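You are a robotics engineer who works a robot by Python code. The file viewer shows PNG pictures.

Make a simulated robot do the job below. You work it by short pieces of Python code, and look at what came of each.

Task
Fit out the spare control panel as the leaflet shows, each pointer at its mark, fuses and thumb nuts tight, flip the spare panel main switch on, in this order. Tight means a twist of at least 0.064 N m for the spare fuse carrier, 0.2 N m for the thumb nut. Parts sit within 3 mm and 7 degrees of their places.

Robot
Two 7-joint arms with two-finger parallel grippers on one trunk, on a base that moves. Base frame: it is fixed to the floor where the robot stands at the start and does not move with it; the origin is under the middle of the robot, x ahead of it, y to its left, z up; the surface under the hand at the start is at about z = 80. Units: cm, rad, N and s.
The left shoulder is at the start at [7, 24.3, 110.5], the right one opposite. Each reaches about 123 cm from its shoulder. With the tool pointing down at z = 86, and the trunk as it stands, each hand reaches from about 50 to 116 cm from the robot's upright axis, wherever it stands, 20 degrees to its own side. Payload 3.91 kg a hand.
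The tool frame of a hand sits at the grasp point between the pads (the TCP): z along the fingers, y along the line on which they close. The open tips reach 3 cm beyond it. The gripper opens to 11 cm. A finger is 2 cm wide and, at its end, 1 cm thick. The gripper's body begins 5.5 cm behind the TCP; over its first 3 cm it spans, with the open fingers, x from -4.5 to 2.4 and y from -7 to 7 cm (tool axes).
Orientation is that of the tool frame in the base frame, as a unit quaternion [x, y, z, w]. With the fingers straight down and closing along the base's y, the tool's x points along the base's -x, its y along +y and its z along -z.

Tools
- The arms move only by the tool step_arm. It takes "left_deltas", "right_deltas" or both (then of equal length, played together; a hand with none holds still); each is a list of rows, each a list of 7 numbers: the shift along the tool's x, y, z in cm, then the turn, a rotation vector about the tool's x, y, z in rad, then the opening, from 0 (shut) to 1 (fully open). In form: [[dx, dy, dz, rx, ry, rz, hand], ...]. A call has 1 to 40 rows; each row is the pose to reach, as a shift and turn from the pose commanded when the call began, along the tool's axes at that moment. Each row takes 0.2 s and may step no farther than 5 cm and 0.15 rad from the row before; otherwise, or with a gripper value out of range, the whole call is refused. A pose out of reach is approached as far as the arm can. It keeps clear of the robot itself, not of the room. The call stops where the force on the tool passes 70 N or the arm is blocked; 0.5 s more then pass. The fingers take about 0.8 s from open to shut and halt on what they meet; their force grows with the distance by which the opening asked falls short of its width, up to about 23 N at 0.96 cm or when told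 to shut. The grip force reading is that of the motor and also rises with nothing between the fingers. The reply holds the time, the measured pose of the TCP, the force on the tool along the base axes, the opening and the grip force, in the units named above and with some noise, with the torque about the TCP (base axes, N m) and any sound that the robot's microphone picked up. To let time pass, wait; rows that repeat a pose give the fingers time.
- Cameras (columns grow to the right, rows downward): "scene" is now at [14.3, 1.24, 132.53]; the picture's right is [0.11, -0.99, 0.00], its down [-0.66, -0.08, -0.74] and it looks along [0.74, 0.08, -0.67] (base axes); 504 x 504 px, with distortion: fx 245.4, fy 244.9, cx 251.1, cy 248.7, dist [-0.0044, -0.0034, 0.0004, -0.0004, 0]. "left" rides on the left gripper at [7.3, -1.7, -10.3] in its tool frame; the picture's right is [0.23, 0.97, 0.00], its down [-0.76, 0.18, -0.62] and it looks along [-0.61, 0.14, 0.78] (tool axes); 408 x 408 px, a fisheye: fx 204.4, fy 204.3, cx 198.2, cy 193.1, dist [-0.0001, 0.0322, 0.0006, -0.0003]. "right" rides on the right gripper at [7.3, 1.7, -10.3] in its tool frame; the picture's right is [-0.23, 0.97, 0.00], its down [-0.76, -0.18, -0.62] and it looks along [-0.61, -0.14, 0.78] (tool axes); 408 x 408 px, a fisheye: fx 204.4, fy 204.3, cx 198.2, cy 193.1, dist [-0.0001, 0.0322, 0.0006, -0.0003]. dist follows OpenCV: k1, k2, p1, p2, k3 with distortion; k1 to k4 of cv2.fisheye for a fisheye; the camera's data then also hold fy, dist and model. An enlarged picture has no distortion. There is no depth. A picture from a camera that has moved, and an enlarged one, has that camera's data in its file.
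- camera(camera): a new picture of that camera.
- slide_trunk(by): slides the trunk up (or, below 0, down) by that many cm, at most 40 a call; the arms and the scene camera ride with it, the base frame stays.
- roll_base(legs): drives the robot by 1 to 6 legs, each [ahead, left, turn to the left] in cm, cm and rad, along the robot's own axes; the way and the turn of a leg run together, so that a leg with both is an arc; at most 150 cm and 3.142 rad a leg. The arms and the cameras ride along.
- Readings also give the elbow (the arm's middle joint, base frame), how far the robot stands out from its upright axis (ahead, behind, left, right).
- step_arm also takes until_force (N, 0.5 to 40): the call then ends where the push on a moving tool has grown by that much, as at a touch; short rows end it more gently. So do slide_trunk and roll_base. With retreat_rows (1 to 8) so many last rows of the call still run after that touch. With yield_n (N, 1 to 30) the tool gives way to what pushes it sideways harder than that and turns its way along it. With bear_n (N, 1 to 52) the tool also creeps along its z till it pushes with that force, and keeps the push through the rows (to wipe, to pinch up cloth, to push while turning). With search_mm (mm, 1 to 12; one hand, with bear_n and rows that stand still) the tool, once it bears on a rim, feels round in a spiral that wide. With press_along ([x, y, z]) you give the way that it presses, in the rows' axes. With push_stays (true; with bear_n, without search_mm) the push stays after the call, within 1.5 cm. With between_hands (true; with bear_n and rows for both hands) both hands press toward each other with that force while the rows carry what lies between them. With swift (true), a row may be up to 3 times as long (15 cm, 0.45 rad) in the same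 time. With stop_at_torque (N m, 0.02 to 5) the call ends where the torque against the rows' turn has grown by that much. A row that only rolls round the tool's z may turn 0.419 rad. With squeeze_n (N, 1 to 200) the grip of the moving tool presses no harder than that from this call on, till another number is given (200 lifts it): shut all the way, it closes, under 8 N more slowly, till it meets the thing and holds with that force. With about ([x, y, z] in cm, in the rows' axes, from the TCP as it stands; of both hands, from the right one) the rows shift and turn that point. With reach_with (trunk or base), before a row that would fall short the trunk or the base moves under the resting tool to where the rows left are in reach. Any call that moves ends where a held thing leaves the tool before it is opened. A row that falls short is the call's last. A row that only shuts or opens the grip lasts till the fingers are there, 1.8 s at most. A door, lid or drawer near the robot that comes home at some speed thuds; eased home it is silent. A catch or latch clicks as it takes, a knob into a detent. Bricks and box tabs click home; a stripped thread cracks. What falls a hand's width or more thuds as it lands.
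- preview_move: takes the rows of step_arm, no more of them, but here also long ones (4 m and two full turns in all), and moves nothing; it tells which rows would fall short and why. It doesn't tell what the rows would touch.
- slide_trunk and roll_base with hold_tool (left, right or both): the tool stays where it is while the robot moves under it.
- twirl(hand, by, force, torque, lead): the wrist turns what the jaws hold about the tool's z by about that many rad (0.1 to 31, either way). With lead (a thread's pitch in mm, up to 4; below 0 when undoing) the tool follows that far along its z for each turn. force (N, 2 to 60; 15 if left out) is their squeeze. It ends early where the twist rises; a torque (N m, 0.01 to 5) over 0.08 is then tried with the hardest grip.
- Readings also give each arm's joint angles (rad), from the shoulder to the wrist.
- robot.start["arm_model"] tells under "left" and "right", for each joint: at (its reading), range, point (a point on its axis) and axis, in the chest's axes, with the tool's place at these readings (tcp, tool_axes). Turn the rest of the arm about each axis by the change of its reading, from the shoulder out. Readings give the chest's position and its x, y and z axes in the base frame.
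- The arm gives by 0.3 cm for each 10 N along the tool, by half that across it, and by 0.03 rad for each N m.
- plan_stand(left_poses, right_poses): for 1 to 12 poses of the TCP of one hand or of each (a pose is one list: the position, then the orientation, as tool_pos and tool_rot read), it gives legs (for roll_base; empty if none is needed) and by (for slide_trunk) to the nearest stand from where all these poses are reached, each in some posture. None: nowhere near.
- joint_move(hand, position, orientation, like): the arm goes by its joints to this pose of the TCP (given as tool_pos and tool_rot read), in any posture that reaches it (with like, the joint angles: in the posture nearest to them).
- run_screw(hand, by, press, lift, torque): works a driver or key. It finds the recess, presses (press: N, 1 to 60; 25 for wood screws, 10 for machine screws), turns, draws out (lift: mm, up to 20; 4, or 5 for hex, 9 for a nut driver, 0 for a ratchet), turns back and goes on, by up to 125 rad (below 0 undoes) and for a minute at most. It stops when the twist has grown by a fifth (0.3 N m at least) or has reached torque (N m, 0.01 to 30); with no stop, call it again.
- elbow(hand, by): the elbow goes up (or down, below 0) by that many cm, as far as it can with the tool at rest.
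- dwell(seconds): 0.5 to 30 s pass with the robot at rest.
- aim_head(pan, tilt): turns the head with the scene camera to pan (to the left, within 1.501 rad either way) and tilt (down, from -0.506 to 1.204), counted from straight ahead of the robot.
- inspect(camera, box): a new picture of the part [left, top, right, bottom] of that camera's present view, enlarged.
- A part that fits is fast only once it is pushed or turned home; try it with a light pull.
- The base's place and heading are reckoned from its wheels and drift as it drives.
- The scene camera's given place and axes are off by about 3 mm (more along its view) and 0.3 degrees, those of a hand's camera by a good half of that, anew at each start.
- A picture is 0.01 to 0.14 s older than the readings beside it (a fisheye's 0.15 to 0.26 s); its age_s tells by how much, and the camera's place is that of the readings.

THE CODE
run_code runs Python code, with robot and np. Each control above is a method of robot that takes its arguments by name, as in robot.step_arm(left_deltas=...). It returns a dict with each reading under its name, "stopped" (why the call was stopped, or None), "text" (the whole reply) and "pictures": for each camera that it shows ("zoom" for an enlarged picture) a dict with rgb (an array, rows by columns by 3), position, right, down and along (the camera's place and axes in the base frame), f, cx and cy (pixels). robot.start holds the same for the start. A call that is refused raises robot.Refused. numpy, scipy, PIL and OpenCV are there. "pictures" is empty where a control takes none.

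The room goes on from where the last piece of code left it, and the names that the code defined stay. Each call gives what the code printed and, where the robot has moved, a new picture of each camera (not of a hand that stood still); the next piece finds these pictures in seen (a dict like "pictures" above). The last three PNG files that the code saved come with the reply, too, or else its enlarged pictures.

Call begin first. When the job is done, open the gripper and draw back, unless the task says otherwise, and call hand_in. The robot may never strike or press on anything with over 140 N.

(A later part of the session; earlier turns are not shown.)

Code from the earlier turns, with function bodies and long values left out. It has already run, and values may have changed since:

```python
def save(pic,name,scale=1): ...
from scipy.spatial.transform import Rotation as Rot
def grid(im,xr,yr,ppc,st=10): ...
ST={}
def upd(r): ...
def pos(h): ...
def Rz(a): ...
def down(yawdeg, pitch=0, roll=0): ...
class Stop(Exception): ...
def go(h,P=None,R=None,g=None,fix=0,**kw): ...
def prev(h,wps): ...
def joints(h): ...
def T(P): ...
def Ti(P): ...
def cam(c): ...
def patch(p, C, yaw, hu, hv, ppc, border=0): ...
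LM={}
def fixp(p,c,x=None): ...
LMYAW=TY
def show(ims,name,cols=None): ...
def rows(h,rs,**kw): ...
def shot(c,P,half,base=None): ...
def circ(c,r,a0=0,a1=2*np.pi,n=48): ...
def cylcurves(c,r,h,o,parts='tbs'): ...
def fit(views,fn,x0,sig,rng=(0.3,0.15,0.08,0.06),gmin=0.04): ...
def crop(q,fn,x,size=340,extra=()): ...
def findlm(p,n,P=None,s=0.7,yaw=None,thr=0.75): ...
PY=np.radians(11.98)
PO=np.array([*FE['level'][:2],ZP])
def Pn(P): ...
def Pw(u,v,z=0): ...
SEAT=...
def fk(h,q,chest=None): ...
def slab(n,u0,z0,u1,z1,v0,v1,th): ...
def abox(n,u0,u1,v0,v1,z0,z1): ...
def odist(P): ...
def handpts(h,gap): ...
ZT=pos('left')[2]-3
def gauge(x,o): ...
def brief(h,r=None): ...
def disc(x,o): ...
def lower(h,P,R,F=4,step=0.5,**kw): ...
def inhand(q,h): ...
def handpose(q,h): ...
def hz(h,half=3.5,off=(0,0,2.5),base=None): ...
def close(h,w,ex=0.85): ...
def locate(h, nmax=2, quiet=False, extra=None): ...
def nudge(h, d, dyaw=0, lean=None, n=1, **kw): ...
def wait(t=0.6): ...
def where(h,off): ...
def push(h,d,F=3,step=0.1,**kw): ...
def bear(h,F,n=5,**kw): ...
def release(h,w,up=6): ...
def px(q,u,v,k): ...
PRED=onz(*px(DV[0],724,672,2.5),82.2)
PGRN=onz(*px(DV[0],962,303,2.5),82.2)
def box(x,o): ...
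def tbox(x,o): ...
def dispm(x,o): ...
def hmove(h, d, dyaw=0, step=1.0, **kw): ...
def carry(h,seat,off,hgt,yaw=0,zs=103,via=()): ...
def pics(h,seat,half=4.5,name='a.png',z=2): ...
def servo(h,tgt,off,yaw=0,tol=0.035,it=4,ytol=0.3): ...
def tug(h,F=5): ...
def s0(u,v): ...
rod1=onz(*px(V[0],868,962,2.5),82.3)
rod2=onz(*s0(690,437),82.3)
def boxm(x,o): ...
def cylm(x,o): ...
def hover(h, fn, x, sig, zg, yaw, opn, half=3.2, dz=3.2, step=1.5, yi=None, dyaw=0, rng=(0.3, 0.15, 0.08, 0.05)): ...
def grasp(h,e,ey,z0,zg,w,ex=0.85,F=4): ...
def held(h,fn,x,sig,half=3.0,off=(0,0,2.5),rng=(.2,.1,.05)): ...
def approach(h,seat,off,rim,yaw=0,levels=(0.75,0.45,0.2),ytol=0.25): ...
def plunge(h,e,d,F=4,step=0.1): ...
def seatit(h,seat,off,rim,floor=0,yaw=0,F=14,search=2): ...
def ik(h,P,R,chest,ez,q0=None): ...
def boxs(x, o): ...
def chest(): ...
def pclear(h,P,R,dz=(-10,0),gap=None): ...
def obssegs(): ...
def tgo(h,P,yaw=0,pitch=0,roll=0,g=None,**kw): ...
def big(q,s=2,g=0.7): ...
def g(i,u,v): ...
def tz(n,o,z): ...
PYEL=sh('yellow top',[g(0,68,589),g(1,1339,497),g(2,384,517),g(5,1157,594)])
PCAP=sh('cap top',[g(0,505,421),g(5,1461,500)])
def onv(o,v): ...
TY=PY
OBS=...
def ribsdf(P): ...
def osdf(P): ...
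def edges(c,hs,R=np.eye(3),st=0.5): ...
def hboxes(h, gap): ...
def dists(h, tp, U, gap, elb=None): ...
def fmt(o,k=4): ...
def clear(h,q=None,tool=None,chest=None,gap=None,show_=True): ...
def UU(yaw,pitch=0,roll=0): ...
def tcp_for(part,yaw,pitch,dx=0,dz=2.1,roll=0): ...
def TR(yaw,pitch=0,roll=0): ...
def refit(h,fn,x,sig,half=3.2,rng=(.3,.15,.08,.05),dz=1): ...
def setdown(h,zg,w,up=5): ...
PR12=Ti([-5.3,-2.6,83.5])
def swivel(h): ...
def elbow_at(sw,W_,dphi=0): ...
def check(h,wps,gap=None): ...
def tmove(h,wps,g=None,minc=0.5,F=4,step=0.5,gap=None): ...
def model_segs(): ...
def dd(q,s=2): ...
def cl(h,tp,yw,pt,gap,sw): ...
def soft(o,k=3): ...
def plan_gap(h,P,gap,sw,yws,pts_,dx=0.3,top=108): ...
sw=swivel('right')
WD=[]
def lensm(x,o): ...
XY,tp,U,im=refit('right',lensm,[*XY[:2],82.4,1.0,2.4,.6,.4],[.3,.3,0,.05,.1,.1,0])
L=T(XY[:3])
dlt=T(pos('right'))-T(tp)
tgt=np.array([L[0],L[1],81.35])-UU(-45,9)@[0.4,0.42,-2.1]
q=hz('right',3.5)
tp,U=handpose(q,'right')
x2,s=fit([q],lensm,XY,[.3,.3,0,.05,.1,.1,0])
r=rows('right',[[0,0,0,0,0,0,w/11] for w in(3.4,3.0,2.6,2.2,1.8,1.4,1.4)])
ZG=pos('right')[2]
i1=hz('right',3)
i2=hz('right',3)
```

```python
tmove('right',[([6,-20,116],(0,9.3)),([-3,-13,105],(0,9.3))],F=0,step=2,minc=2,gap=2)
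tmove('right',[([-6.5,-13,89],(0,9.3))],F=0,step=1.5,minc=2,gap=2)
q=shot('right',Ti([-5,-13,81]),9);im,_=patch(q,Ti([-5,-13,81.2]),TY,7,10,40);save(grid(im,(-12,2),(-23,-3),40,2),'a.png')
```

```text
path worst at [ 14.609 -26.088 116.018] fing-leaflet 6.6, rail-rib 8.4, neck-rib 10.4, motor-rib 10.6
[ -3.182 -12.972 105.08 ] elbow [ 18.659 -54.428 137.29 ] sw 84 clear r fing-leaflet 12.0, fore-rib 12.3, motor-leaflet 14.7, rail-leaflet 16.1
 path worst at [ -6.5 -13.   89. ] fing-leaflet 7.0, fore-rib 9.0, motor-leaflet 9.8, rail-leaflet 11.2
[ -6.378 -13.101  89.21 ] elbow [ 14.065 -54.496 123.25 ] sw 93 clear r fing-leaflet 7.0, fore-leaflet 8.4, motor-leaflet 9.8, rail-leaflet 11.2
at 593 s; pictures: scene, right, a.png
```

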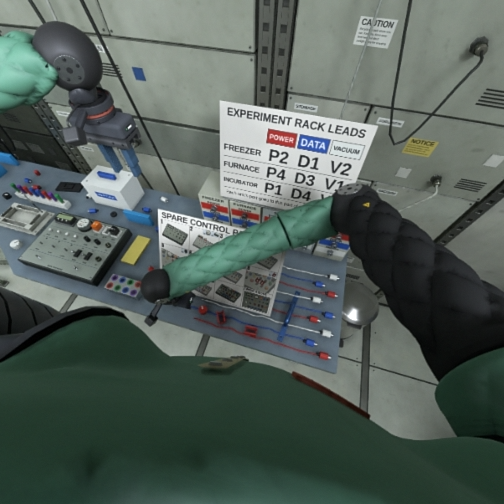

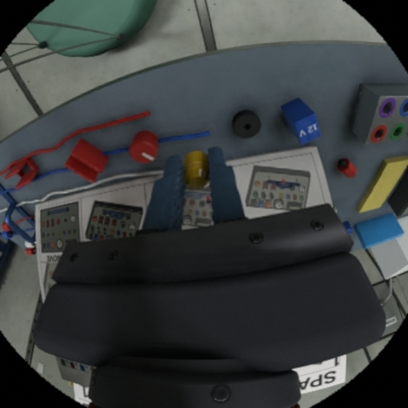

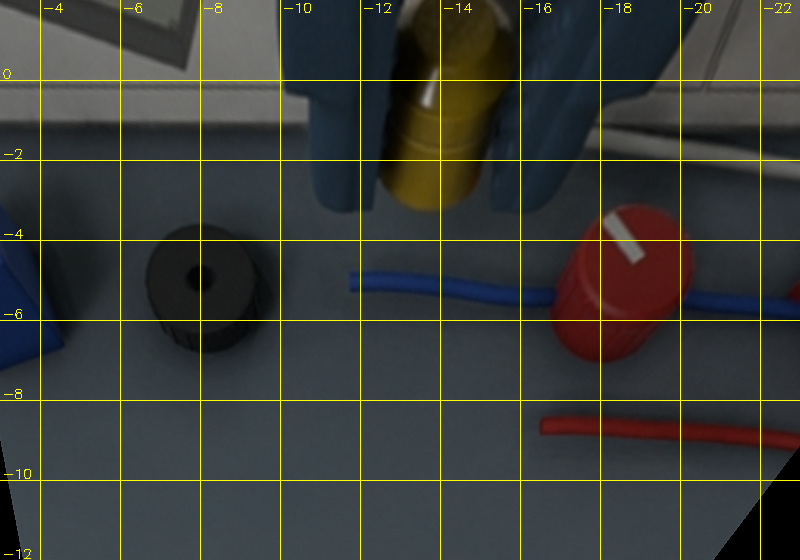

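```python
tmove('right',[([-8.3,-13,86],(0,9.3))],F=0,step=1,minc=2,gap=2)
setdown('right',ZG,3.2,6);PYEL=Ti([-7.5,-13,82.4]);im=hz('right',5,(0,0,7));save(im,'a.png',1.3)
tmove('right',[([-5,-13,105],(0,0)),([8,-16,117],(-20,0)),([22,-16,114],(-45,0))],F=0,step=2,minc=2,g=4.2/11)
sw=swivel('right')
WC=plan_gap('right',[*T(PCAP)[:2],81.1],4.0,(*sw[:3],np.radians(88)),range(-60,1,5),range(0,13,2),dx=0.2,top=104)
```

```text
path worst at [ -6.859 -13.076  88.407] fing-leaflet 7.0, fore-leaflet 8.1, motor-leaflet 9.9, rail-leaflet 11.2
[ -8.206 -12.898  85.88 ] elbow [ 12.436 -54.365 120.05 ] sw 96 clear r fore-leaflet 6.6, fing-leaflet 7.0, motor-leaflet 9.7, rail-leaflet 11.1
r p=[ 59.83 -22.84  83.9 ] yaw=12.0 tilt=9.0 F=[-0.2, -0.3, -0.2] T=[-0.01, 0.02, 0.02] gap=1.90 gf=12.1
r p=[ 59.83 -22.79  83.2 ] yaw=12.0 tilt=9.0 F=[-0.3, 0.2, -0.3] T=[-0.02, -0.04, 0.02] gap=1.90 gf=11.0 | stopped in row 10 (right hand): the force on the tool changed by as much as was asked
dz -0.01999999999999602
r p=[ 58.77 -23.1   89.23] yaw=12.0 tilt=9.0 F=[0.0, -0.3, 0.9] T=[0.01, -0.01, 0.0] gap=3.24 gf=0.0
 path worst at [ 18.267 -16.    114.8  ] fing-leaflet 5.6, cam-rib 9.5, arm-rib 10.2, fore-rib 11.2
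[ 22.031 -16.083 114.32 ] elbow [ 19.842 -66.436 134.16 ] sw 98 clear r fing-leaflet 6.6, rail-sign 7.6, fing-sign 7.7, motor-sign 8.9
grasp [ 22.634 -16.266  83.2  ] -5 0 fore-leaflet 1.6, motor-rack 1.9, motor-port12 2.0, rail-port12 2.1
[ 22.165 -16.225  84.45 ] (-5, np.float64(-0.8)) fore-leaflet 2.0, motor-port12 2.1, rail-port12 2.5
[ 22.055 -16.215  85.7  ] (-5, np.float64(-0.8)) motor-port12 2.1, cam-leaflet 2.2, fore-leaflet 2.4
[ 22.504 -16.54   87.7  ] (np.float64(-4.2), np.float64(-0.8)) cam-leaflet 1.6, motor-rack 1.9, rail-port12 2.2
[ 23.025 -16.676  89.7  ] (np.float64(-2.3), np.float64(-1.4)) cam-leaflet 1.1, motor-rack 1.3, rail-port12 1.8
[ 23.567 -16.701  91.7  ] (np.float64(-0.1), np.float64(-2.0)) cam-leaflet 0.6, motor-rack 0.8, rail-port12 1.6
[ 23.36  -16.701  93.7  ] (np.float64(-0.1), np.float64(-0.8)) cam-leaflet -0.1, motor-rack 1.2, arm-leaflet 1.3
[ 22.845 -16.701  95.7  ] (np.float64(0.0), np.float64(-7.3)) motor-rack 1.1, cam-leaflet 1.2, arm-leaflet 3.0
[ 22.204 -16.701  97.7  ] (np.float64(-0.1), np.float64(-8.5)) motor-rack 2.5, cam-leaflet 2.5, rail-rack 4.1
[ 21.652 -16.701  99.7  ] (np.float64(0.1), np.float64(-9.1)) motor-rack 4.4, cam-leaflet 4.4, rail-leaflet 5.4
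[ 21.536 -16.701 101.7  ] (np.float64(0.0), np.float64(-9.0)) motor-sign 5.0, rail-leaflet 5.4, fing-port12 5.9
[ 21.536 -16.701 103.7  ] (np.float64(0.0), np.float64(-9.0)) motor-sign 5.5, fing-leaflet 6.1, rail-leaflet 6.2
[ 21.536 -16.701 105.7  ] (np.float64(0.0), np.float64(-9.0)) fing-leaflet 5.7, motor-sign 6.0, wrist-sign 7.4
at 609 s; pictures: scene, right, a.png
```

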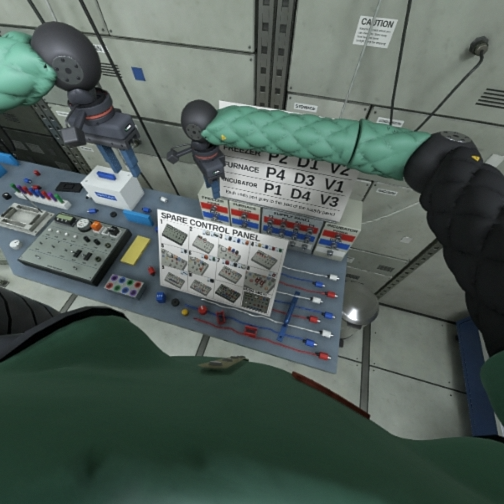

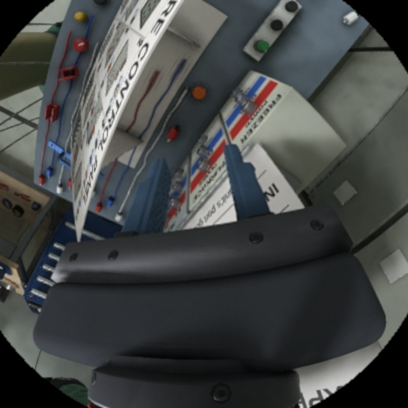

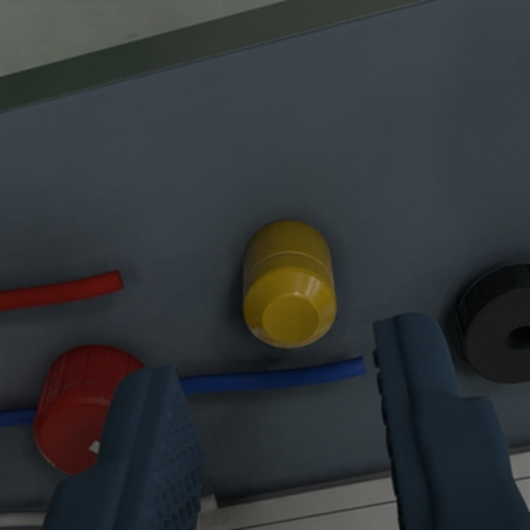

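```python
r=upd(robot.elbow(hand='right',by=8));brief('right',r);print(T(ST['right_elbow']),np.degrees(swivel('right')[3]))
WD2=[([w[0][0],-19,w[0][2]],w[1]) for w in WD]
WB=[([21.3,-18.6,87.5],(-42,1)),([21.7,-17.4,86.3],(-22,0)),([22.1,-16.3,85.8],(-8,0))]
check('right',[(Ti(w[0]),TR(*w[1])) for w in [([23,-19,106],(-50,0))]+WD2],4.2)
sw=swivel('right')
for w in WD2+WB+[([22.6,-16.3,83.3],(-8,0))]: print(w,fmt(cl('right',w[0],*w[1],4.2,sw)))
```

```text
r p=[ 90.02 -19.56 114.31] yaw=-32.6 tilt=0.3 F=[-0.3, 0.1, 0.2] T=[-0.01, -0.01, -0.01] gap=4.23 gf=0.2
[ 20.712 -65.997 140.41 ] 87.25554671777408
 path worst at [ 22.   -19.    94.75] cam-leaflet 1.3, rail-rack 1.4, arm-leaflet 2.5, motor-rack 3.0
([np.float64(23.199999999999992), -19, 101], (-50, 0)) fing-rack 2.6, rail-leaflet 2.7, fing-port12 4.1, motor-sign 4.5
([np.float64(22.999999999999993), -19, 98.5], (-50, 0)) rail-sign 2.4, fing-rack 2.8, motor-rack 3.9, fing-port12 4.0
([np.float64(22.599999999999994), -19, 97], (-50, 2)) rail-rack 1.8, cam-leaflet 2.6, fing-rack 3.1, motor-rack 3.2
([np.float64(21.999999999999996), -19, 95.5], (-50, 0)) rail-rack 1.3, cam-leaflet 1.7, arm-leaflet 2.8, motor-rack 3.0
([np.float64(21.999999999999996), -19, 94], (-50, 2)) cam-leaflet 1.3, rail-rack 1.4, arm-leaflet 2.3, motor-rack 3.1
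([np.float64(21.599999999999998), -19, 92], (-50, 2)) rail-rack 1.8, arm-leaflet 1.9, cam-leaflet 1.9, motor-port24 2.9
([np.float64(21.4), -19, 90], (-50, 2)) rail-rack 2.0, wrist-leaflet 2.4, arm-leaflet 2.4, motor-port24 2.7
([21.3, -18.6, 87.5], (-42, 1)) wrist-leaflet 1.8, fore-leaflet 1.9, rail-rack 2.4, rail-port12 2.9
([21.7, -17.4, 86.3], (-22, 0)) rail-port12 1.7, fore-leaflet 2.2, cam-leaflet 2.2, wrist-leaflet 2.5
([22.1, -16.3, 85.8], (-8, 0)) cam-leaflet 2.2, fore-leaflet 2.3, motor-rack 2.4, rail-port12 2.4
([22.6, -16.3, 83.3], (-8, 0)) fore-leaflet 1.7, motor-rack 1.9, rail-port12 1.9, wrist-rack 2.2
at 610 s; pictures: scene
```

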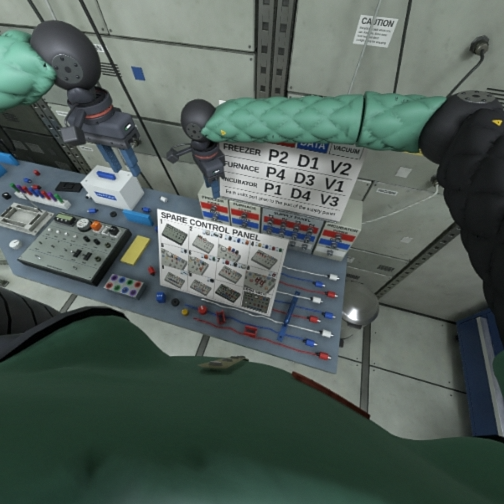

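```python
tmove('right',[([23,-19,106],(-50,0))],F=0,step=1.5,minc=2)
tmove('right',WD2[:3],F=3,minc=1.2)
tmove('right',WD2[3:],F=3,minc=1.0)
tmove('right',WB,F=3,minc=1.0)
XC,tp,U,im=refit('right',cylm,[*PCAP[:2],81.85,1.3,1.83],[.3,.3,0,.1,.1]);save(im,'a.png');print(T(tp),U.T@(XC[:3]-tp))
```

```text
path worst at [ 23. -19. 106.] fing-rack 3.5, rail-sign 4.3, fing-leaflet 4.9, motor-sign 6.0
[ 22.822 -18.766 106.01 ] elbow [ 20.139 -68.216 135.95 ] sw 87 clear r fing-rack 3.6, rail-sign 4.5, fing-leaflet 4.7, motor-sign 6.2
 path worst at [ 22.6 -19.   97. ] rail-rack 1.8, cam-leaflet 2.6, fing-rack 3.1, motor-rack 3.2
[ 22.613 -18.977  96.94 ] elbow [ 19.134 -66.786 131.67 ] sw 86 clear r rail-rack 1.8, cam-leaflet 2.6, fing-rack 3.1, motor-rack 3.1
 path worst at [ 22.   -19.    94.75] cam-leaflet 1.3, rail-rack 1.4, arm-leaflet 2.5, motor-rack 3.0
[ 21.429 -18.971  90.09 ] elbow [ 17.704 -65.287 127.41 ] sw 87 clear r rail-rack 2.0, arm-leaflet 2.5, wrist-leaflet 2.5, motor-port24 2.7
 path worst at [ 21.62 -17.64  86.54] rail-port12 1.6, fore-leaflet 2.1, cam-leaflet 2.3, wrist-leaflet 2.4
[ 22.125 -16.318  85.63 ] elbow [ 17.185 -62.048 126.56 ] sw 84 clear r cam-leaflet 2.2, fore-leaflet 2.3, motor-rack 2.4, rail-port12 2.4
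fit [ 90.778 -19.44   81.85    1.305   1.922] n=91/92 med=0.004 table [ 22.804 -16.094  81.85 ]
[ 22.12  -16.138  85.743] [ 0.657  0.147 -3.895]
at 626 s; pictures: scene, right, a.png
```

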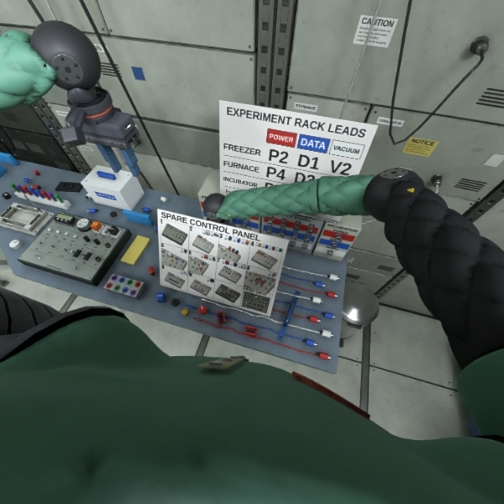

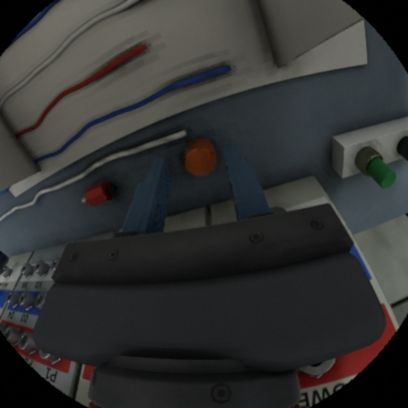

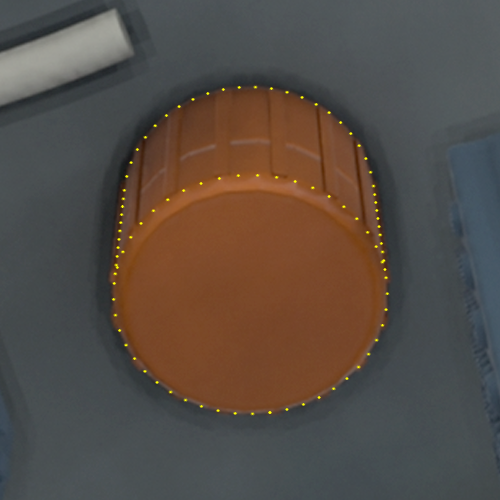

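```python
ZGC=grasp('right',[0.5,0.14],0,85.7,83.4,2.6,ex=0.8,F=3);clear('right')
if not 2.2<ST['right_finger_gap']<2.8: raise Stop('grip')
tmove('right',WB[::-1]+WD2[::-1][:1],F=3,minc=1.0,gap=2.6)
tmove('right',WD2[::-1][1:],F=3,minc=1.0,gap=2.6)
tmove('right',[([22.5,-19,108],(-50,0)),([18,-22,118],(-20,0)),([8,-40,120],(0,0))],F=0,step=1.5,minc=2,gap=2.6)
XHC,im,q=held('right',cylm,[0.15,0,ZT+1.87-ZGC,1.3,1.87],[.3,.3,0,.05,.1]);save(im,'a.png');print(ZT-ZGC)
print(T(pos('left')),ST['stands out'])
```

```text
r p=[ 90.66 -19.82  83.44] yaw=4.1 tilt=0.3 F=[-0.4, -0.1, -0.6] T=[0.02, 0.0, 0.0] gap=2.52 gf=15.0
clear r fore-leaflet 1.8, motor-rack 1.9, rail-port12 1.9, wrist-rack 2.3
 path worst at [ 21.62 -17.64  86.54] rail-port12 1.6, fore-leaflet 2.2, cam-leaflet 2.3, wrist-leaflet 2.4
[ 21.535 -18.953  90.11 ] elbow [ 17.651 -65.49  127.25 ] sw 88 clear r rail-rack 1.9, arm-leaflet 2.5, motor-port24 2.6, wrist-leaflet 2.6
 path worst at [ 22.   -19.    94.75] cam-leaflet 1.3, rail-rack 1.4, arm-leaflet 2.5, motor-rack 3.0
[ 23.085 -19.067 100.84 ] elbow [ 19.684 -67.567 133.23 ] sw 87 clear r rail-leaflet 2.5, fing-rack 3.3, motor-sign 4.7, fing-port24 4.8
 path worst at [ 23.012 -19.059 101.735] rail-leaflet 2.7, fing-rack 3.3, motor-sign 5.0, fing-port24 5.2
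[  8.158 -39.984 120.03 ] elbow [ 16.491 -89.165 145.51 ] sw 85 clear r fing-rib 10.8, fing-leaflet 11.8, motor-rib 12.3, rail-rib 13.0
held [ 0.182 -0.04  -1.56   1.262  2.054] n=49/92 med=0.005
-3.430000000000007
[  8.08   -2.727 130.08 ] [66.2, 27.0, 87.0, 51.4]
at 649 s; pictures: scene, right, a.png
```

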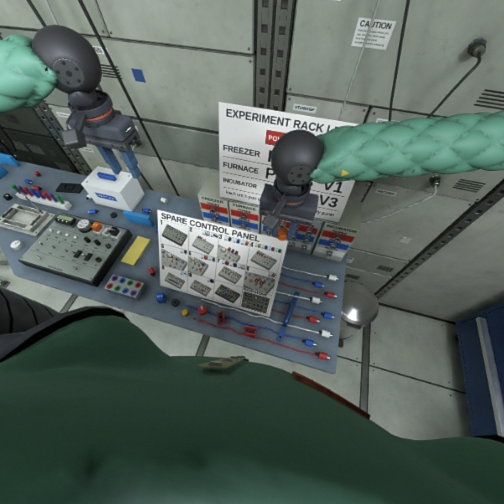

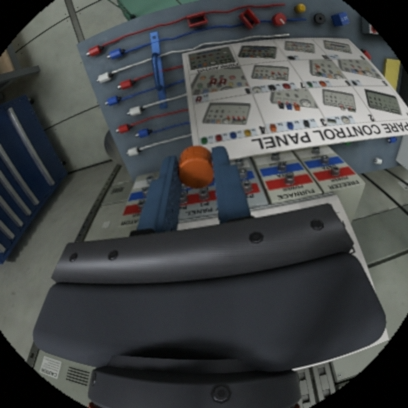

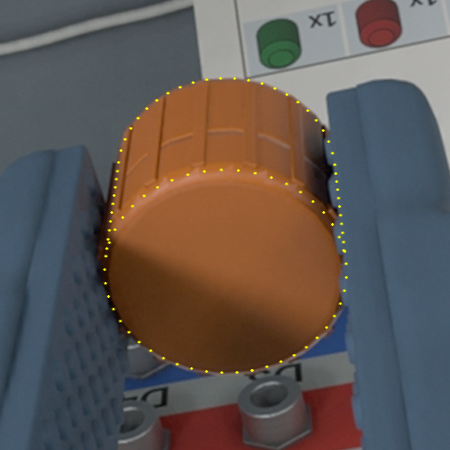

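```python
tmove('right',[([10,-68,134],(0,0))],F=0,step=2.5,minc=2,gap=2.6)
b=ST['robot x, y, heading'];d=Rz(-b[2])@(Ti([-57,19,0])-[b[0],b[1],0]);print(d)
r=upd(robot.roll_base(legs=[[float(d[0]),0,0],[0,float(d[1]),0]]));brief('right',r);print(T([*ST['robot x, y, heading'][:2],0]),ST['robot x, y, heading'],T(pos('right')),T(pos('left')))
r=upd(robot.slide_trunk(by=125-ST['chest position'][2]));brief('left',r)
go('right',Ti([-12,-28,116]),TR(0),quiet=True);clear('right')
upd(robot.aim_head(pan=0.3,tilt=0.8))
go('left',Pw(0,0,18),down(np.degrees(PY)),0.4);wait()
b_=fixp(cam('left'),'left');qs=[shot('left',Pw(-1,6),7,b_),shot('left',Pw(0,-8),7,b_)]
for n in('MODE','FLOW','LEVEL','TEST','J2','POWER'):
    for q in qs:
        f=findlm(q,n,s=1.8)
        if f is not None: print(n,Pn(f[1])-Pn(LM[n]),f[2])
save(qs[0],'a.png',1.5)
```

```text
path worst at [  8.216 -40.86  120.467] fing-rib 11.3, fing-leaflet 12.2, motor-rib 12.8, rail-rib 13.2
[  9.869 -67.959 134.1  ] elbow [  -6.843 -115.74   151.15 ] sw 88 clear r motor-sign 28.1, rail-sign 28.5, fing-sign 28.6, neck-sign 31.2
[-17.574  63.512   0.   ]
r p=[ 59.18 -13.67 134.17] yaw=11.9 tilt=0.1 F=[-0.2, -1.1, -0.7] T=[0.02, -0.03, 0.02] gap=2.52 gf=14.6
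[-57.173  19.523   0.   ] [5.15, -1.2, 0.202] [ -6.908  -3.891 134.17 ] [ -9.141  61.415 130.03 ]
l p=[ 43.36  49.9  109.79] yaw=12.2 tilt=0.3 F=[0.3, -0.6, 0.3] T=[-0.02, 0.03, -0.02] gap=3.79 gf=0.1
clear r fing-leaflet 25.3, motor-leaflet 26.7, rail-leaflet 28.2, neck-leaflet 30.2
l p=[ 58.27  30.28 102.39] yaw=11.9 tilt=0.3 F=[-0.4, 0.3, -0.2] T=[0.01, -0.06, -0.02] gap=4.42 gf=0.0
MODE [-0.292  0.737  0.   ] 0.9582595
FLOW [-0.269  0.703  0.   ] 0.9388177
LEVEL [-0.246  0.672  0.   ] 0.98058856
TEST [-0.21   0.615  0.   ] 0.9731996
J2 [-0.186  0.593  0.   ] 0.9702879
POWER [-0.208  0.702  0.   ] 0.9765203
at 668 s; pictures: scene, right, left, a.png
```

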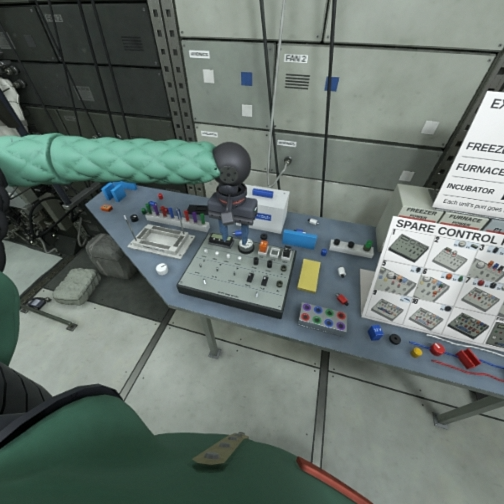

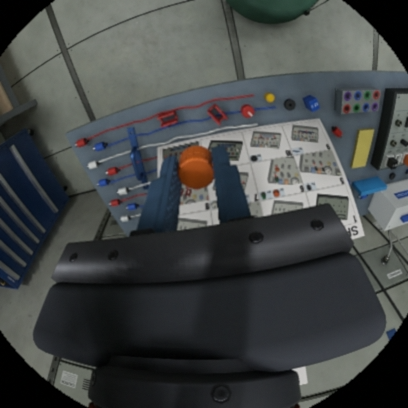

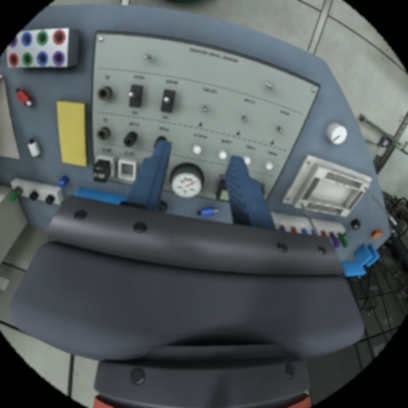

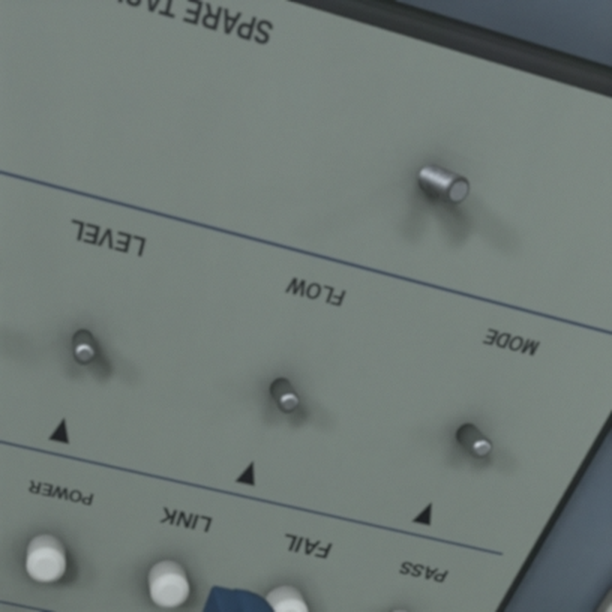

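```python
def relocal(h,poses,s=1.8):
    global PO,PY,LM,LMYAW
    A=[];B=[]
    for P in poses:
        if P is not None: go(h,P,down(np.degrees(PY)),quiet=True);wait()
        b_=fixp(cam(h),h)
        for q in (shot(h,Pw(-1,6),7,b_),shot(h,Pw(0,-8),7,b_)):
            for n in LM:
                f=findlm(q,n,s=s,thr=0.9)
                if f is not None and np.linalg.norm(f[1]-LM[n])<1.3*s: A.append(LM[n][:2]);B.append(f[1][:2])
    A=np.array(A);B=np.array(B);med=np.median(B-A,0);ok=np.linalg.norm(B-A-med,axis=1)<0.4;A,B=A[ok],B[ok]
    a_,b_=A-A.mean(0),B-B.mean(0);th=np.arctan2((a_[:,0]*b_[:,1]-a_[:,1]*b_[:,0]).sum(),(a_*b_).sum());R=Rz(th);t=np.r_[B.mean(0),0]-R@np.r_[A.mean(0),0]
    print('n',len(A),'turn',np.degrees(th),'shift',R@PO+t-PO,'rms',np.std(B-(A@R[:2,:2].T+t[:2])))
    PO=R@PO+t;PY+=th;LMYAW+=th;LM={n:R@P+t for n,P in LM.items()}
    return lambda P:R@np.array(P,float)+t
mv=relocal('left',[None,Pw(2,-4,15),Pw(0,3,13)])
PRED,PGRN,rod1,rod2=[mv(P) for P in(PRED,PGRN,rod1,rod2)]
OBS=[o for o in OBS if not o[0].startswith('rod')]
for n,P in(('rod1',rod1),('rod2',rod2)):
    c=T(P);OBS.append(abox(n,c[0]-.6,c[0]+.6,c[1]-.6,c[1]+.6,80,94.5))
OC=np.array([o[1] for o in OBS]);OH=np.array([o[2] for o in OBS]);OR=np.array([Rot.from_rotvec([0,o[3],0]).as_matrix() for o in OBS]);ON=[o[0] for o in OBS]+['rib']
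OP=[];OPN=[]
for n,c,hs,a_ in OBS:
    if n.startswith(('port','rod')): P=edges(c,hs,st=2.2) if n[0]=='p' else edges(c,hs,st=1.0);OP.append(P);OPN+=[n]*len(P)
OP=np.concatenate(OP)
tmove('left',[([-4,20,103],(10,0)),([-5.3,-2.6,94],(20,0))],F=0,step=2.5,minc=2,g=3.5/11);joints('left')
XR,tp,U,im=refit('left',boxs,[*PR12[:2],83.5,TY+np.radians(20),2.75,2.15,3.5],[.5,.5,0,.1,.02,.02,.02],rng=(.6,.3,.15,.06));print(np.degrees(XR[3]-TY));save(im,'a.png')
```

```text
n 38 turn 0.15653380278772552 shift [-0.373  0.574  0.   ] rms 0.03969065112966302
 path worst at [-5.3 -2.6 94. ] fing-leaflet 7.8, motor-leaflet 9.7, rail-leaflet 10.1, neck-leaflet 13.2
[-5.26  -2.339 94.21 ] elbow [  3.314  46.934 115.27 ] sw -94 clear l fing-leaflet 7.9, motor-leaflet 9.8, rail-leaflet 10.2, neck-leaflet 13.3
left [1.405, 0.141, -1.644, 1.962, 1.372, -1.541, 2.189] elbow [58.63, 38.17, 115.27] chest [6.12, -1.41, 124.71] base [5.16, -1.22, 0.202]
fit [ 60.771 -11.793  83.5     0.58    2.778   2.174   3.515] n=72/72 med=0.009 table [-4.962 -2.385 83.5  ]
21.227626592669182
at 676 s; pictures: scene, left, a.png
```

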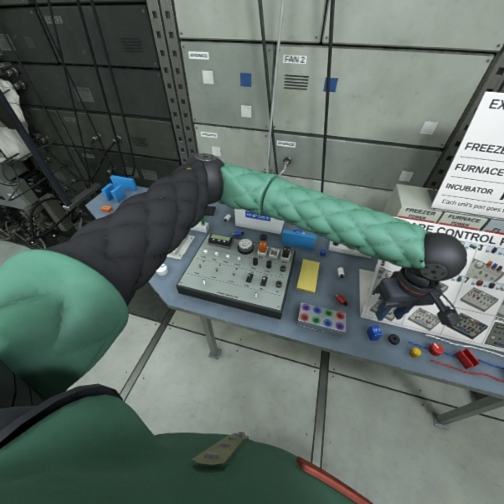

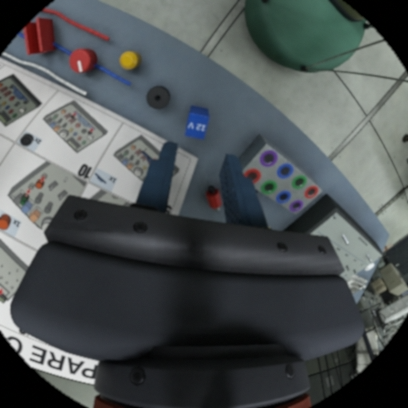

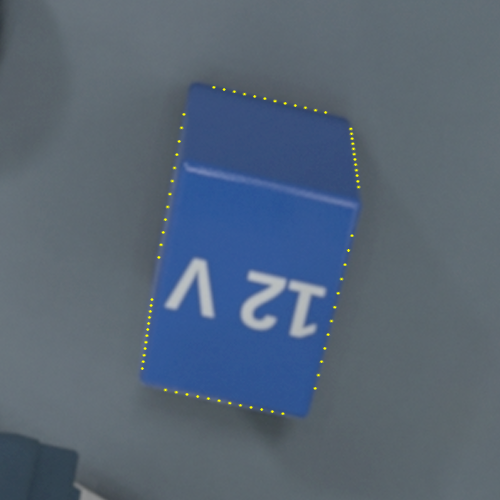

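```python
x2,e,ey,z0,i1=hover('left',boxs,[*XR[:4],2.75,2.15,3.5],[.3,.3,0,.05,.02,.02,.02],84.8,np.degrees(XR[3]),3.5,yi=3)
zg=grasp('left',e,ey,z0,84.8,2.15,ex=0.95);clear('left')
r=hmove('left',[0,0,9],step=1.5);wait()
xh,i2,q=held('left',boxs,[0,0,ZT+3.5-zg,0,2.74,2.15,3.5],[.3,.3,.03,.005,.03,.03,.01]);print(ZT-zg)
OFF=np.array([xh[0],0,xh[2]-3.5])
carry('left',SEAT['s12'],OFF,2.2,zs=99)
def seatit(h,seat,off,rim,floor=0,yaw=0,F=20,search=2):
    e,cur=approach(h,seat,off,rim,yaw);plunge(h,e,cur[2]-floor+0.3)
    r=bear(h,10,8);c=where(h,off);heard='heard' in r['text']
    if c[2]>rim-0.25:
        r=bear(h,9,5,search_mm=search);c=where(h,off);heard|='heard' in r['text']
        if c[2]>rim-0.2: raise Stop('still on the rim')
    if not heard: r=bear(h,F,14);c=where(h,off);heard='heard' in r['text']
    return heard,c
hd,c=seatit('left',SEAT['s12'],OFF,1.1)
show([i1,i2],'b.png');pics('left',SEAT['s12'],4.5)
```

```text
clear l fing-leaflet 4.6, motor-leaflet 6.6, rail-leaflet 6.9, neck-leaflet 10.1
hover fit [ 60.641 -11.957  83.5     0.564   2.722   2.173   3.594] n=72/72 med=0.003 err [-0.031 -0.02 ] yaw -0.67 z 88.07008360672734
l p=[ 60.85 -11.82  84.75] yaw=32.5 tilt=0.2 F=[-0.2, 0.0, 0.3] T=[-0.01, 0.01, 0.01] gap=2.09 gf=20.7
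clear l fing-leaflet 3.2, motor-leaflet 4.9, rail-leaflet 5.2, neck-leaflet 8.3
held [-0.044  0.019 -1.237  0.001  2.757  2.09   3.501] n=35/72 med=0.003
-4.740000000000009
l p=[72.01 23.79 91.93] yaw=12.1 tilt=0.2 F=[0.3, -0.2, -0.5] T=[0.04, 0.0, -0.04] gap=2.09 gf=20.6
clear l motor-coldbox 9.3, rail-coldbox 11.2, neck-coldbox 12.0, fing-coldbox 12.5
 n=9 err [-0.043 -0.08 ] above rim 1.67 yaw 0.13 lean [-0.013  0.037]
 n=9 err [0.036 0.082] above rim 0.71 yaw 0.13 lean [-0.034  0.069]
 n=9 err [ 0.032 -0.05 ] above rim 0.51 yaw 0.12 lean [-0.064  0.045]
 n=9 err [ 0.003 -0.005] above rim 0.18 yaw 0.13 lean [0.013 0.076]
l p=[72.08 23.65 90.37] yaw=12.1 tilt=0.2 F=[1.2, 1.7, -0.7] T=[0.02, -0.07, 0.02] gap=2.09 gf=20.7 | stopped in row 5 (left hand): the force on the tool changed by as much as was asked
l p=[72.1  23.81 89.77] yaw=12.1 tilt=0.2 F=[-0.4, 2.7, 8.3] T=[0.1, 0.0, 0.04] gap=2.09 gf=20.7
 part at [ 12.314 -10.189   0.525] n 9 yaw -0.12 F [0.8, 3.5, 8.6]
l p=[72.01 23.61 89.27] yaw=12.1 tilt=0.2 F=[-2.9, 3.1, 18.4] T=[0.08, 0.08, 0.0] gap=2.09 gf=20.6 | heard: snap
 part at [ 12.317 -10.194  -0.008] n 9 yaw -0.14 F [-0.8, 2.8, 18.7]
at 704 s; pictures: scene, left, b.png, a.png
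```

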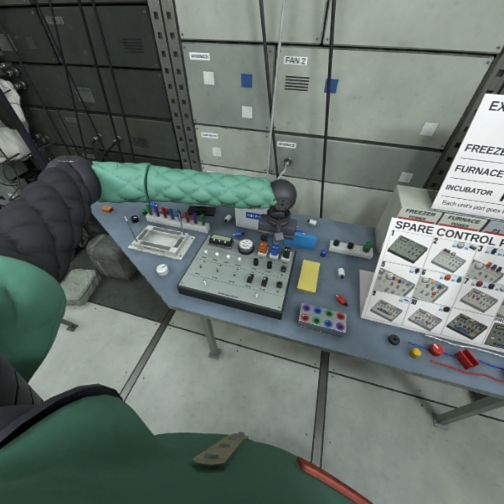

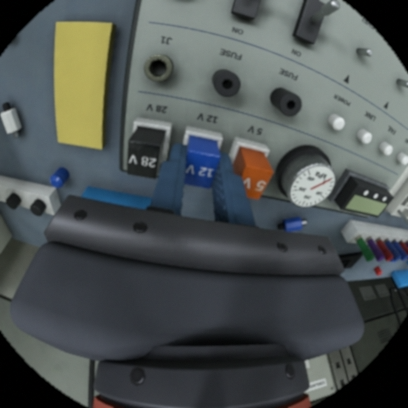

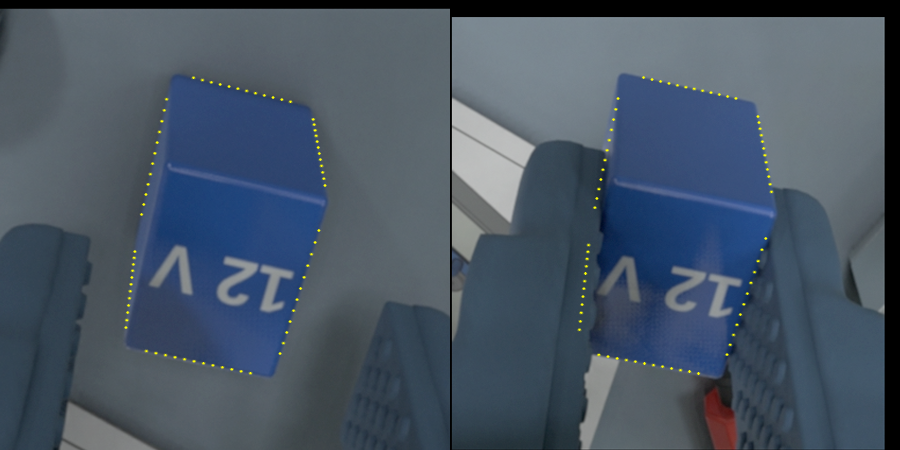

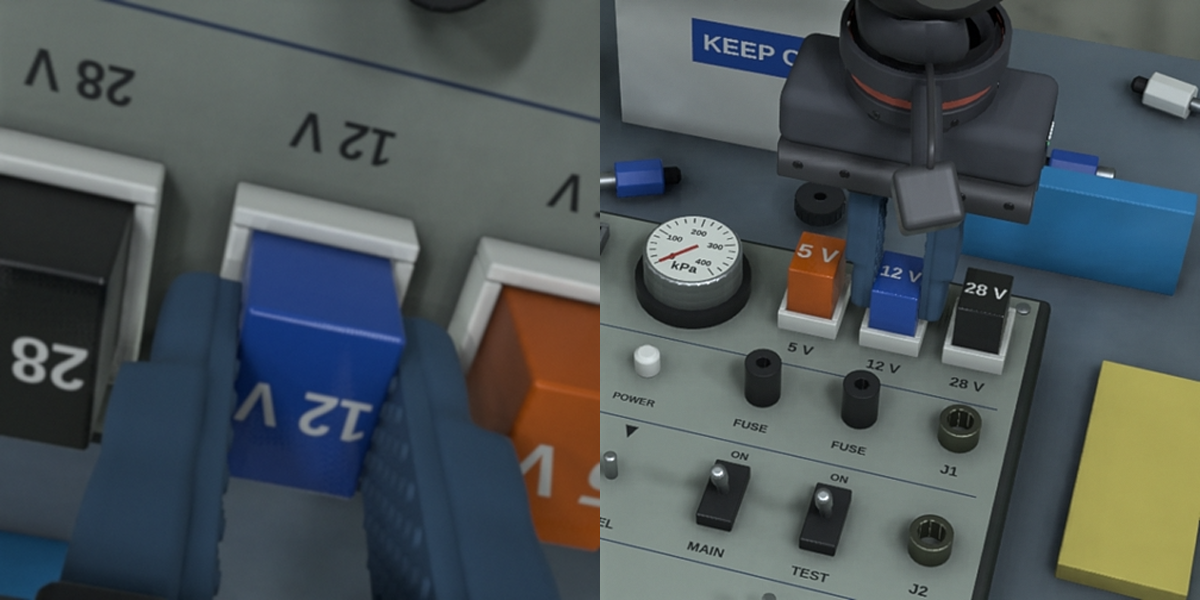

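```python
tug('left');release('left',2.65,7)
tmove('left',[([8,20,101],(0,0)),([-7.5,-13,98],(0,0))],F=0,step=2.5,minc=2,g=3.2/11)
def getlens(h,P,yaw,zg=83.65,lift=9):
    x0=[P[0],P[1],ZT+2.4,1.0,2.4,.6,.4]
    go(h,[P[0],P[1],91.5],down(yaw),3.2/11,step=1.5,quiet=True);wait();clear(h)
    x1,tp,U,i0=refit(h,lensm,x0,[.6,.6,0,.02,.05,.03,0],half=3.5,rng=(.8,.4,.15,.06))
    x2,e,ey,z0,i1=hover(h,lensm,[*x1[:3],*x0[3:]],[.3,.3,0,.02,.05,.03,0],zg,yaw,3.2,half=2.6,dz=2.8)
    return x2,e,z0,[i0,i1]
def takelens(h,e,z0,zg=83.65,lift=9):
    zg=grasp(h,e,0,z0,zg,1.92,ex=0.85)
    r=hmove(h,[0,0,lift],step=1.5);wait()
    xh,i2,q=held(h,lensm,[0,0,ZT+2.4-zg,1.0,2.4,.6,.4],[.3,.3,.04,.01,.02,.01,0],half=2.4);print(ZT-zg)
    return np.array([xh[0],xh[1]*0.5,xh[2]-2.4]),i2
x2,e,z0,ims=getlens('left',PYEL,12)
OFF,i2=takelens('left',e,z0);show(ims+[i2],'b.png')
carry('left',SEAT['power'],OFF,2.4,zs=99)
hd,c=seatit('left',SEAT['power'],OFF,1.3,F=16)
pics('left',SEAT['power'],4)
```

```text
tug: held rose 0.00 [1.6, 1.7, -1.4]
l p=[72.03 23.62 96.31] yaw=12.1 tilt=0.0 F=[0.3, -0.4, -0.5] T=[-0.02, -0.02, 0.04] gap=2.60 gf=0.1
 path worst at [ 1.297  5.73  99.703] fing-leaflet 6.1, motor-leaflet 7.8, rail-leaflet 8.6, neck-leaflet 11.1
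[ -7.473 -12.961  97.85 ] elbow [  3.345  36.337 117.01 ] sw -95 clear l fing-leaflet 12.5, motor-leaflet 13.8, rail-leaflet 15.4, fore-leaflet 16.2
clear l fing-leaflet 9.4, motor-leaflet 10.7, rail-leaflet 12.3, fore-leaflet 13.9
fit [ 60.368 -22.503  82.42    0.969   1.954   0.98    0.4  ] n=68/68 med=0.004 table [ -7.579 -12.778  82.42 ]
clear l fing-leaflet 7.0, motor-leaflet 8.3, rail-leaflet 9.9, neck-leaflet 11.5
hover fit [ 60.704 -22.428  82.42    0.999   2.413   0.581   0.4  ] n=67/68 med=0.005 err [ 0.313 -0.054] yaw 0.00 z 86.37313773271147
l p=[ 60.57 -22.49  83.67] yaw=12.1 tilt=0.3 F=[-0.2, 0.0, 0.3] T=[0.0, 0.0, 0.02] gap=1.91 gf=20.8
held [-0.033  0.015 -1.272  0.988  2.388  0.633  0.4  ] n=39/68 med=0.005
-3.660000000000011
l p=[64.   33.03 90.92] yaw=12.0 tilt=0.2 F=[-0.2, 0.1, -0.1] T=[-0.02, -0.02, 0.0] gap=1.91 gf=20.9
clear l motor-coldbox 15.0, neck-coldbox 17.0, rail-coldbox 17.0, fing-coldbox 18.4
 n=11 err [-0.052 -0.178] above rim 1.39 yaw 0.16 lean [ 0.045 -0.152]
 n=11 err [-0.018 -0.033] above rim 0.80 yaw 0.17 lean [ 0.104 -0.155]
 n=11 err [-0.037 -0.013] above rim 0.39 yaw 0.16 lean [ 0.119 -0.135]
 n=11 err [-0.003  0.011] above rim 0.25 yaw 0.17 lean [ 0.096 -0.138]
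l p=[63.99 32.85 88.17] yaw=12.0 tilt=0.1 F=[1.4, 1.0, 1.4] T=[0.03, -0.08, -0.01] gap=1.91 gf=20.9 | heard: snap / stopped in row 19 (left hand): the force on the tool changed by as much as was asked
l p=[63.99 32.85 88.16] yaw=11.9 tilt=0.2 F=[-0.4, 1.9, 10.7] T=[0.06, 0.05, -0.02] gap=1.91 gf=20.4
 part at [ 6.408  0.423 -0.04 ] n 9 yaw -0.19 F [-0.4, 1.9, 12.7]
l p=[63.98 32.84 88.14] yaw=11.9 tilt=0.4 F=[-0.9, 3.4, 16.2] T=[0.08, 0.04, -0.06] gap=1.91 gf=20.8
 part at [ 6.4    0.421 -0.056] n 9 yaw -0.23 F [-0.6, 3.0, 17.2]
at 750 s; pictures: scene, left, b.png, a.png
```

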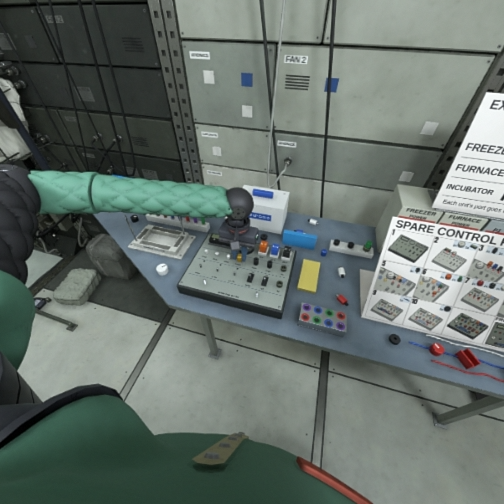

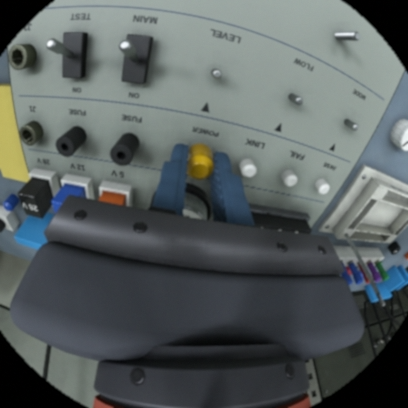

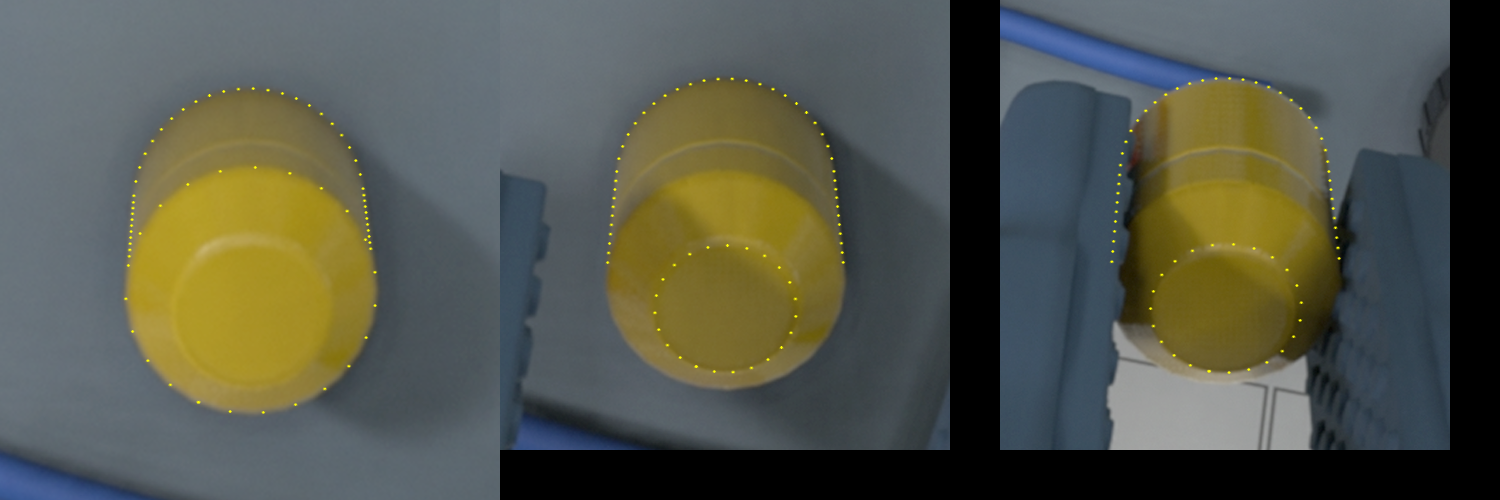

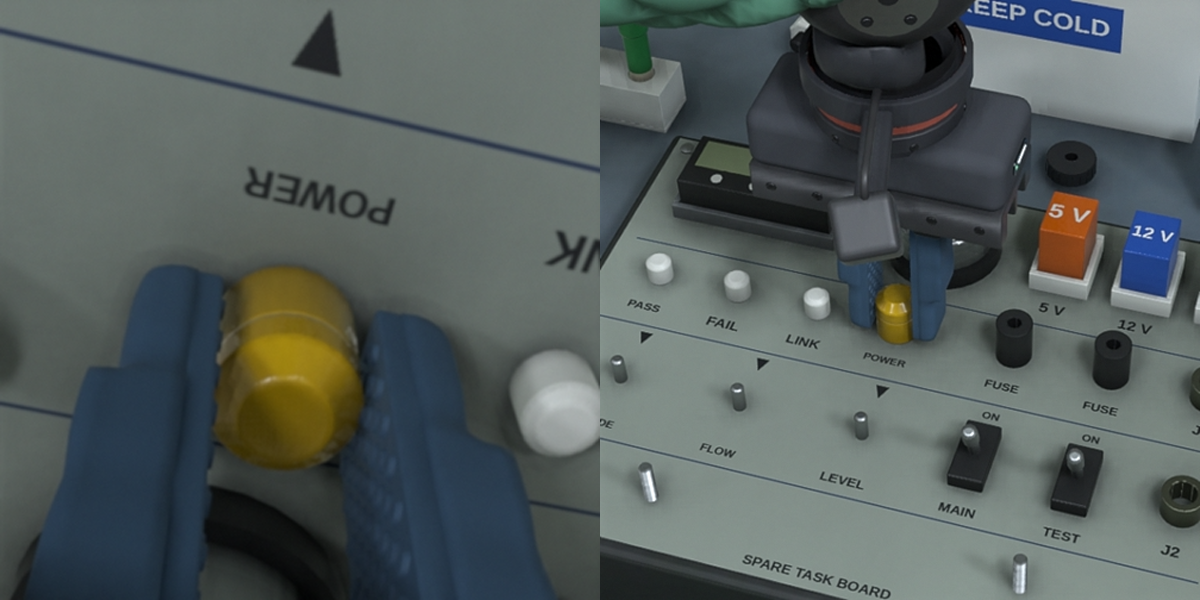

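```python
tug('left');release('left',2.6,7)
def seatit(h,seat,off,rim,floor=0,yaw=0,F=20,search=2):
    e,cur=approach(h,seat,off,rim,yaw);r=plunge(h,e,cur[2]-floor+0.3);heard='heard' in r['text']
    r=bear(h,10,8);c=where(h,off);heard|='heard' in r['text']
    if c[2]>rim-0.25:
        r=bear(h,9,5,search_mm=search);c=where(h,off);heard|='heard' in r['text']
        if c[2]>rim-0.2: raise Stop('still on the rim')
    if not heard: r=bear(h,F,14);c=where(h,off);heard='heard' in r['text']
    return heard,c
def lensm(x,o):
    c=np.array(x[:3]);return [circ(c,x[5],n=24)]+cylcurves(c-[0,0,x[6]],x[3],x[4]-x[6],o,'tbs')
def tmap(h,c,half,z,ppc=30,name='a.png',q=None):
    q=q or shot(h,Ti([c[0],c[1],z]),half*1.1);im,_=patch(q,Ti([c[0],c[1],z]),TY,half,half,ppc);im=(255*(im/255.)**0.7).astype(np.uint8);save(grid(im,(c[0]-half,c[0]+half),(c[1]-half,c[1]+half),ppc,2),name);return q
tmove('left',[([10,35,100],(0,0)),([28,13,99],(0,0))],F=0,step=2.5,minc=2,g=3.2/11)
QB=tmap('left',(25,9),12,82.4,36)
```

```text
tug: held rose 0.00 [2.0, 1.3, -2.3]
l p=[64.06 32.8  95.14] yaw=11.9 tilt=0.2 F=[-0.9, 0.1, -1.0] T=[0.02, -0.01, 0.0] gap=2.63 gf=0.1
 path worst at [20.552 22.103 99.414] fing-coldbox 6.6, rail-coldbox 9.8, motor-coldbox 10.8, neck-coldbox 14.2
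[27.78  12.935 99.06 ] elbow [  2.526  57.14  119.58 ] sw -93 clear l cam-leaflet 10.6, rail-leaflet 12.6, arm-leaflet 12.6, fing-coldbox 13.0
at 762 s; pictures: scene, left, a.png
```

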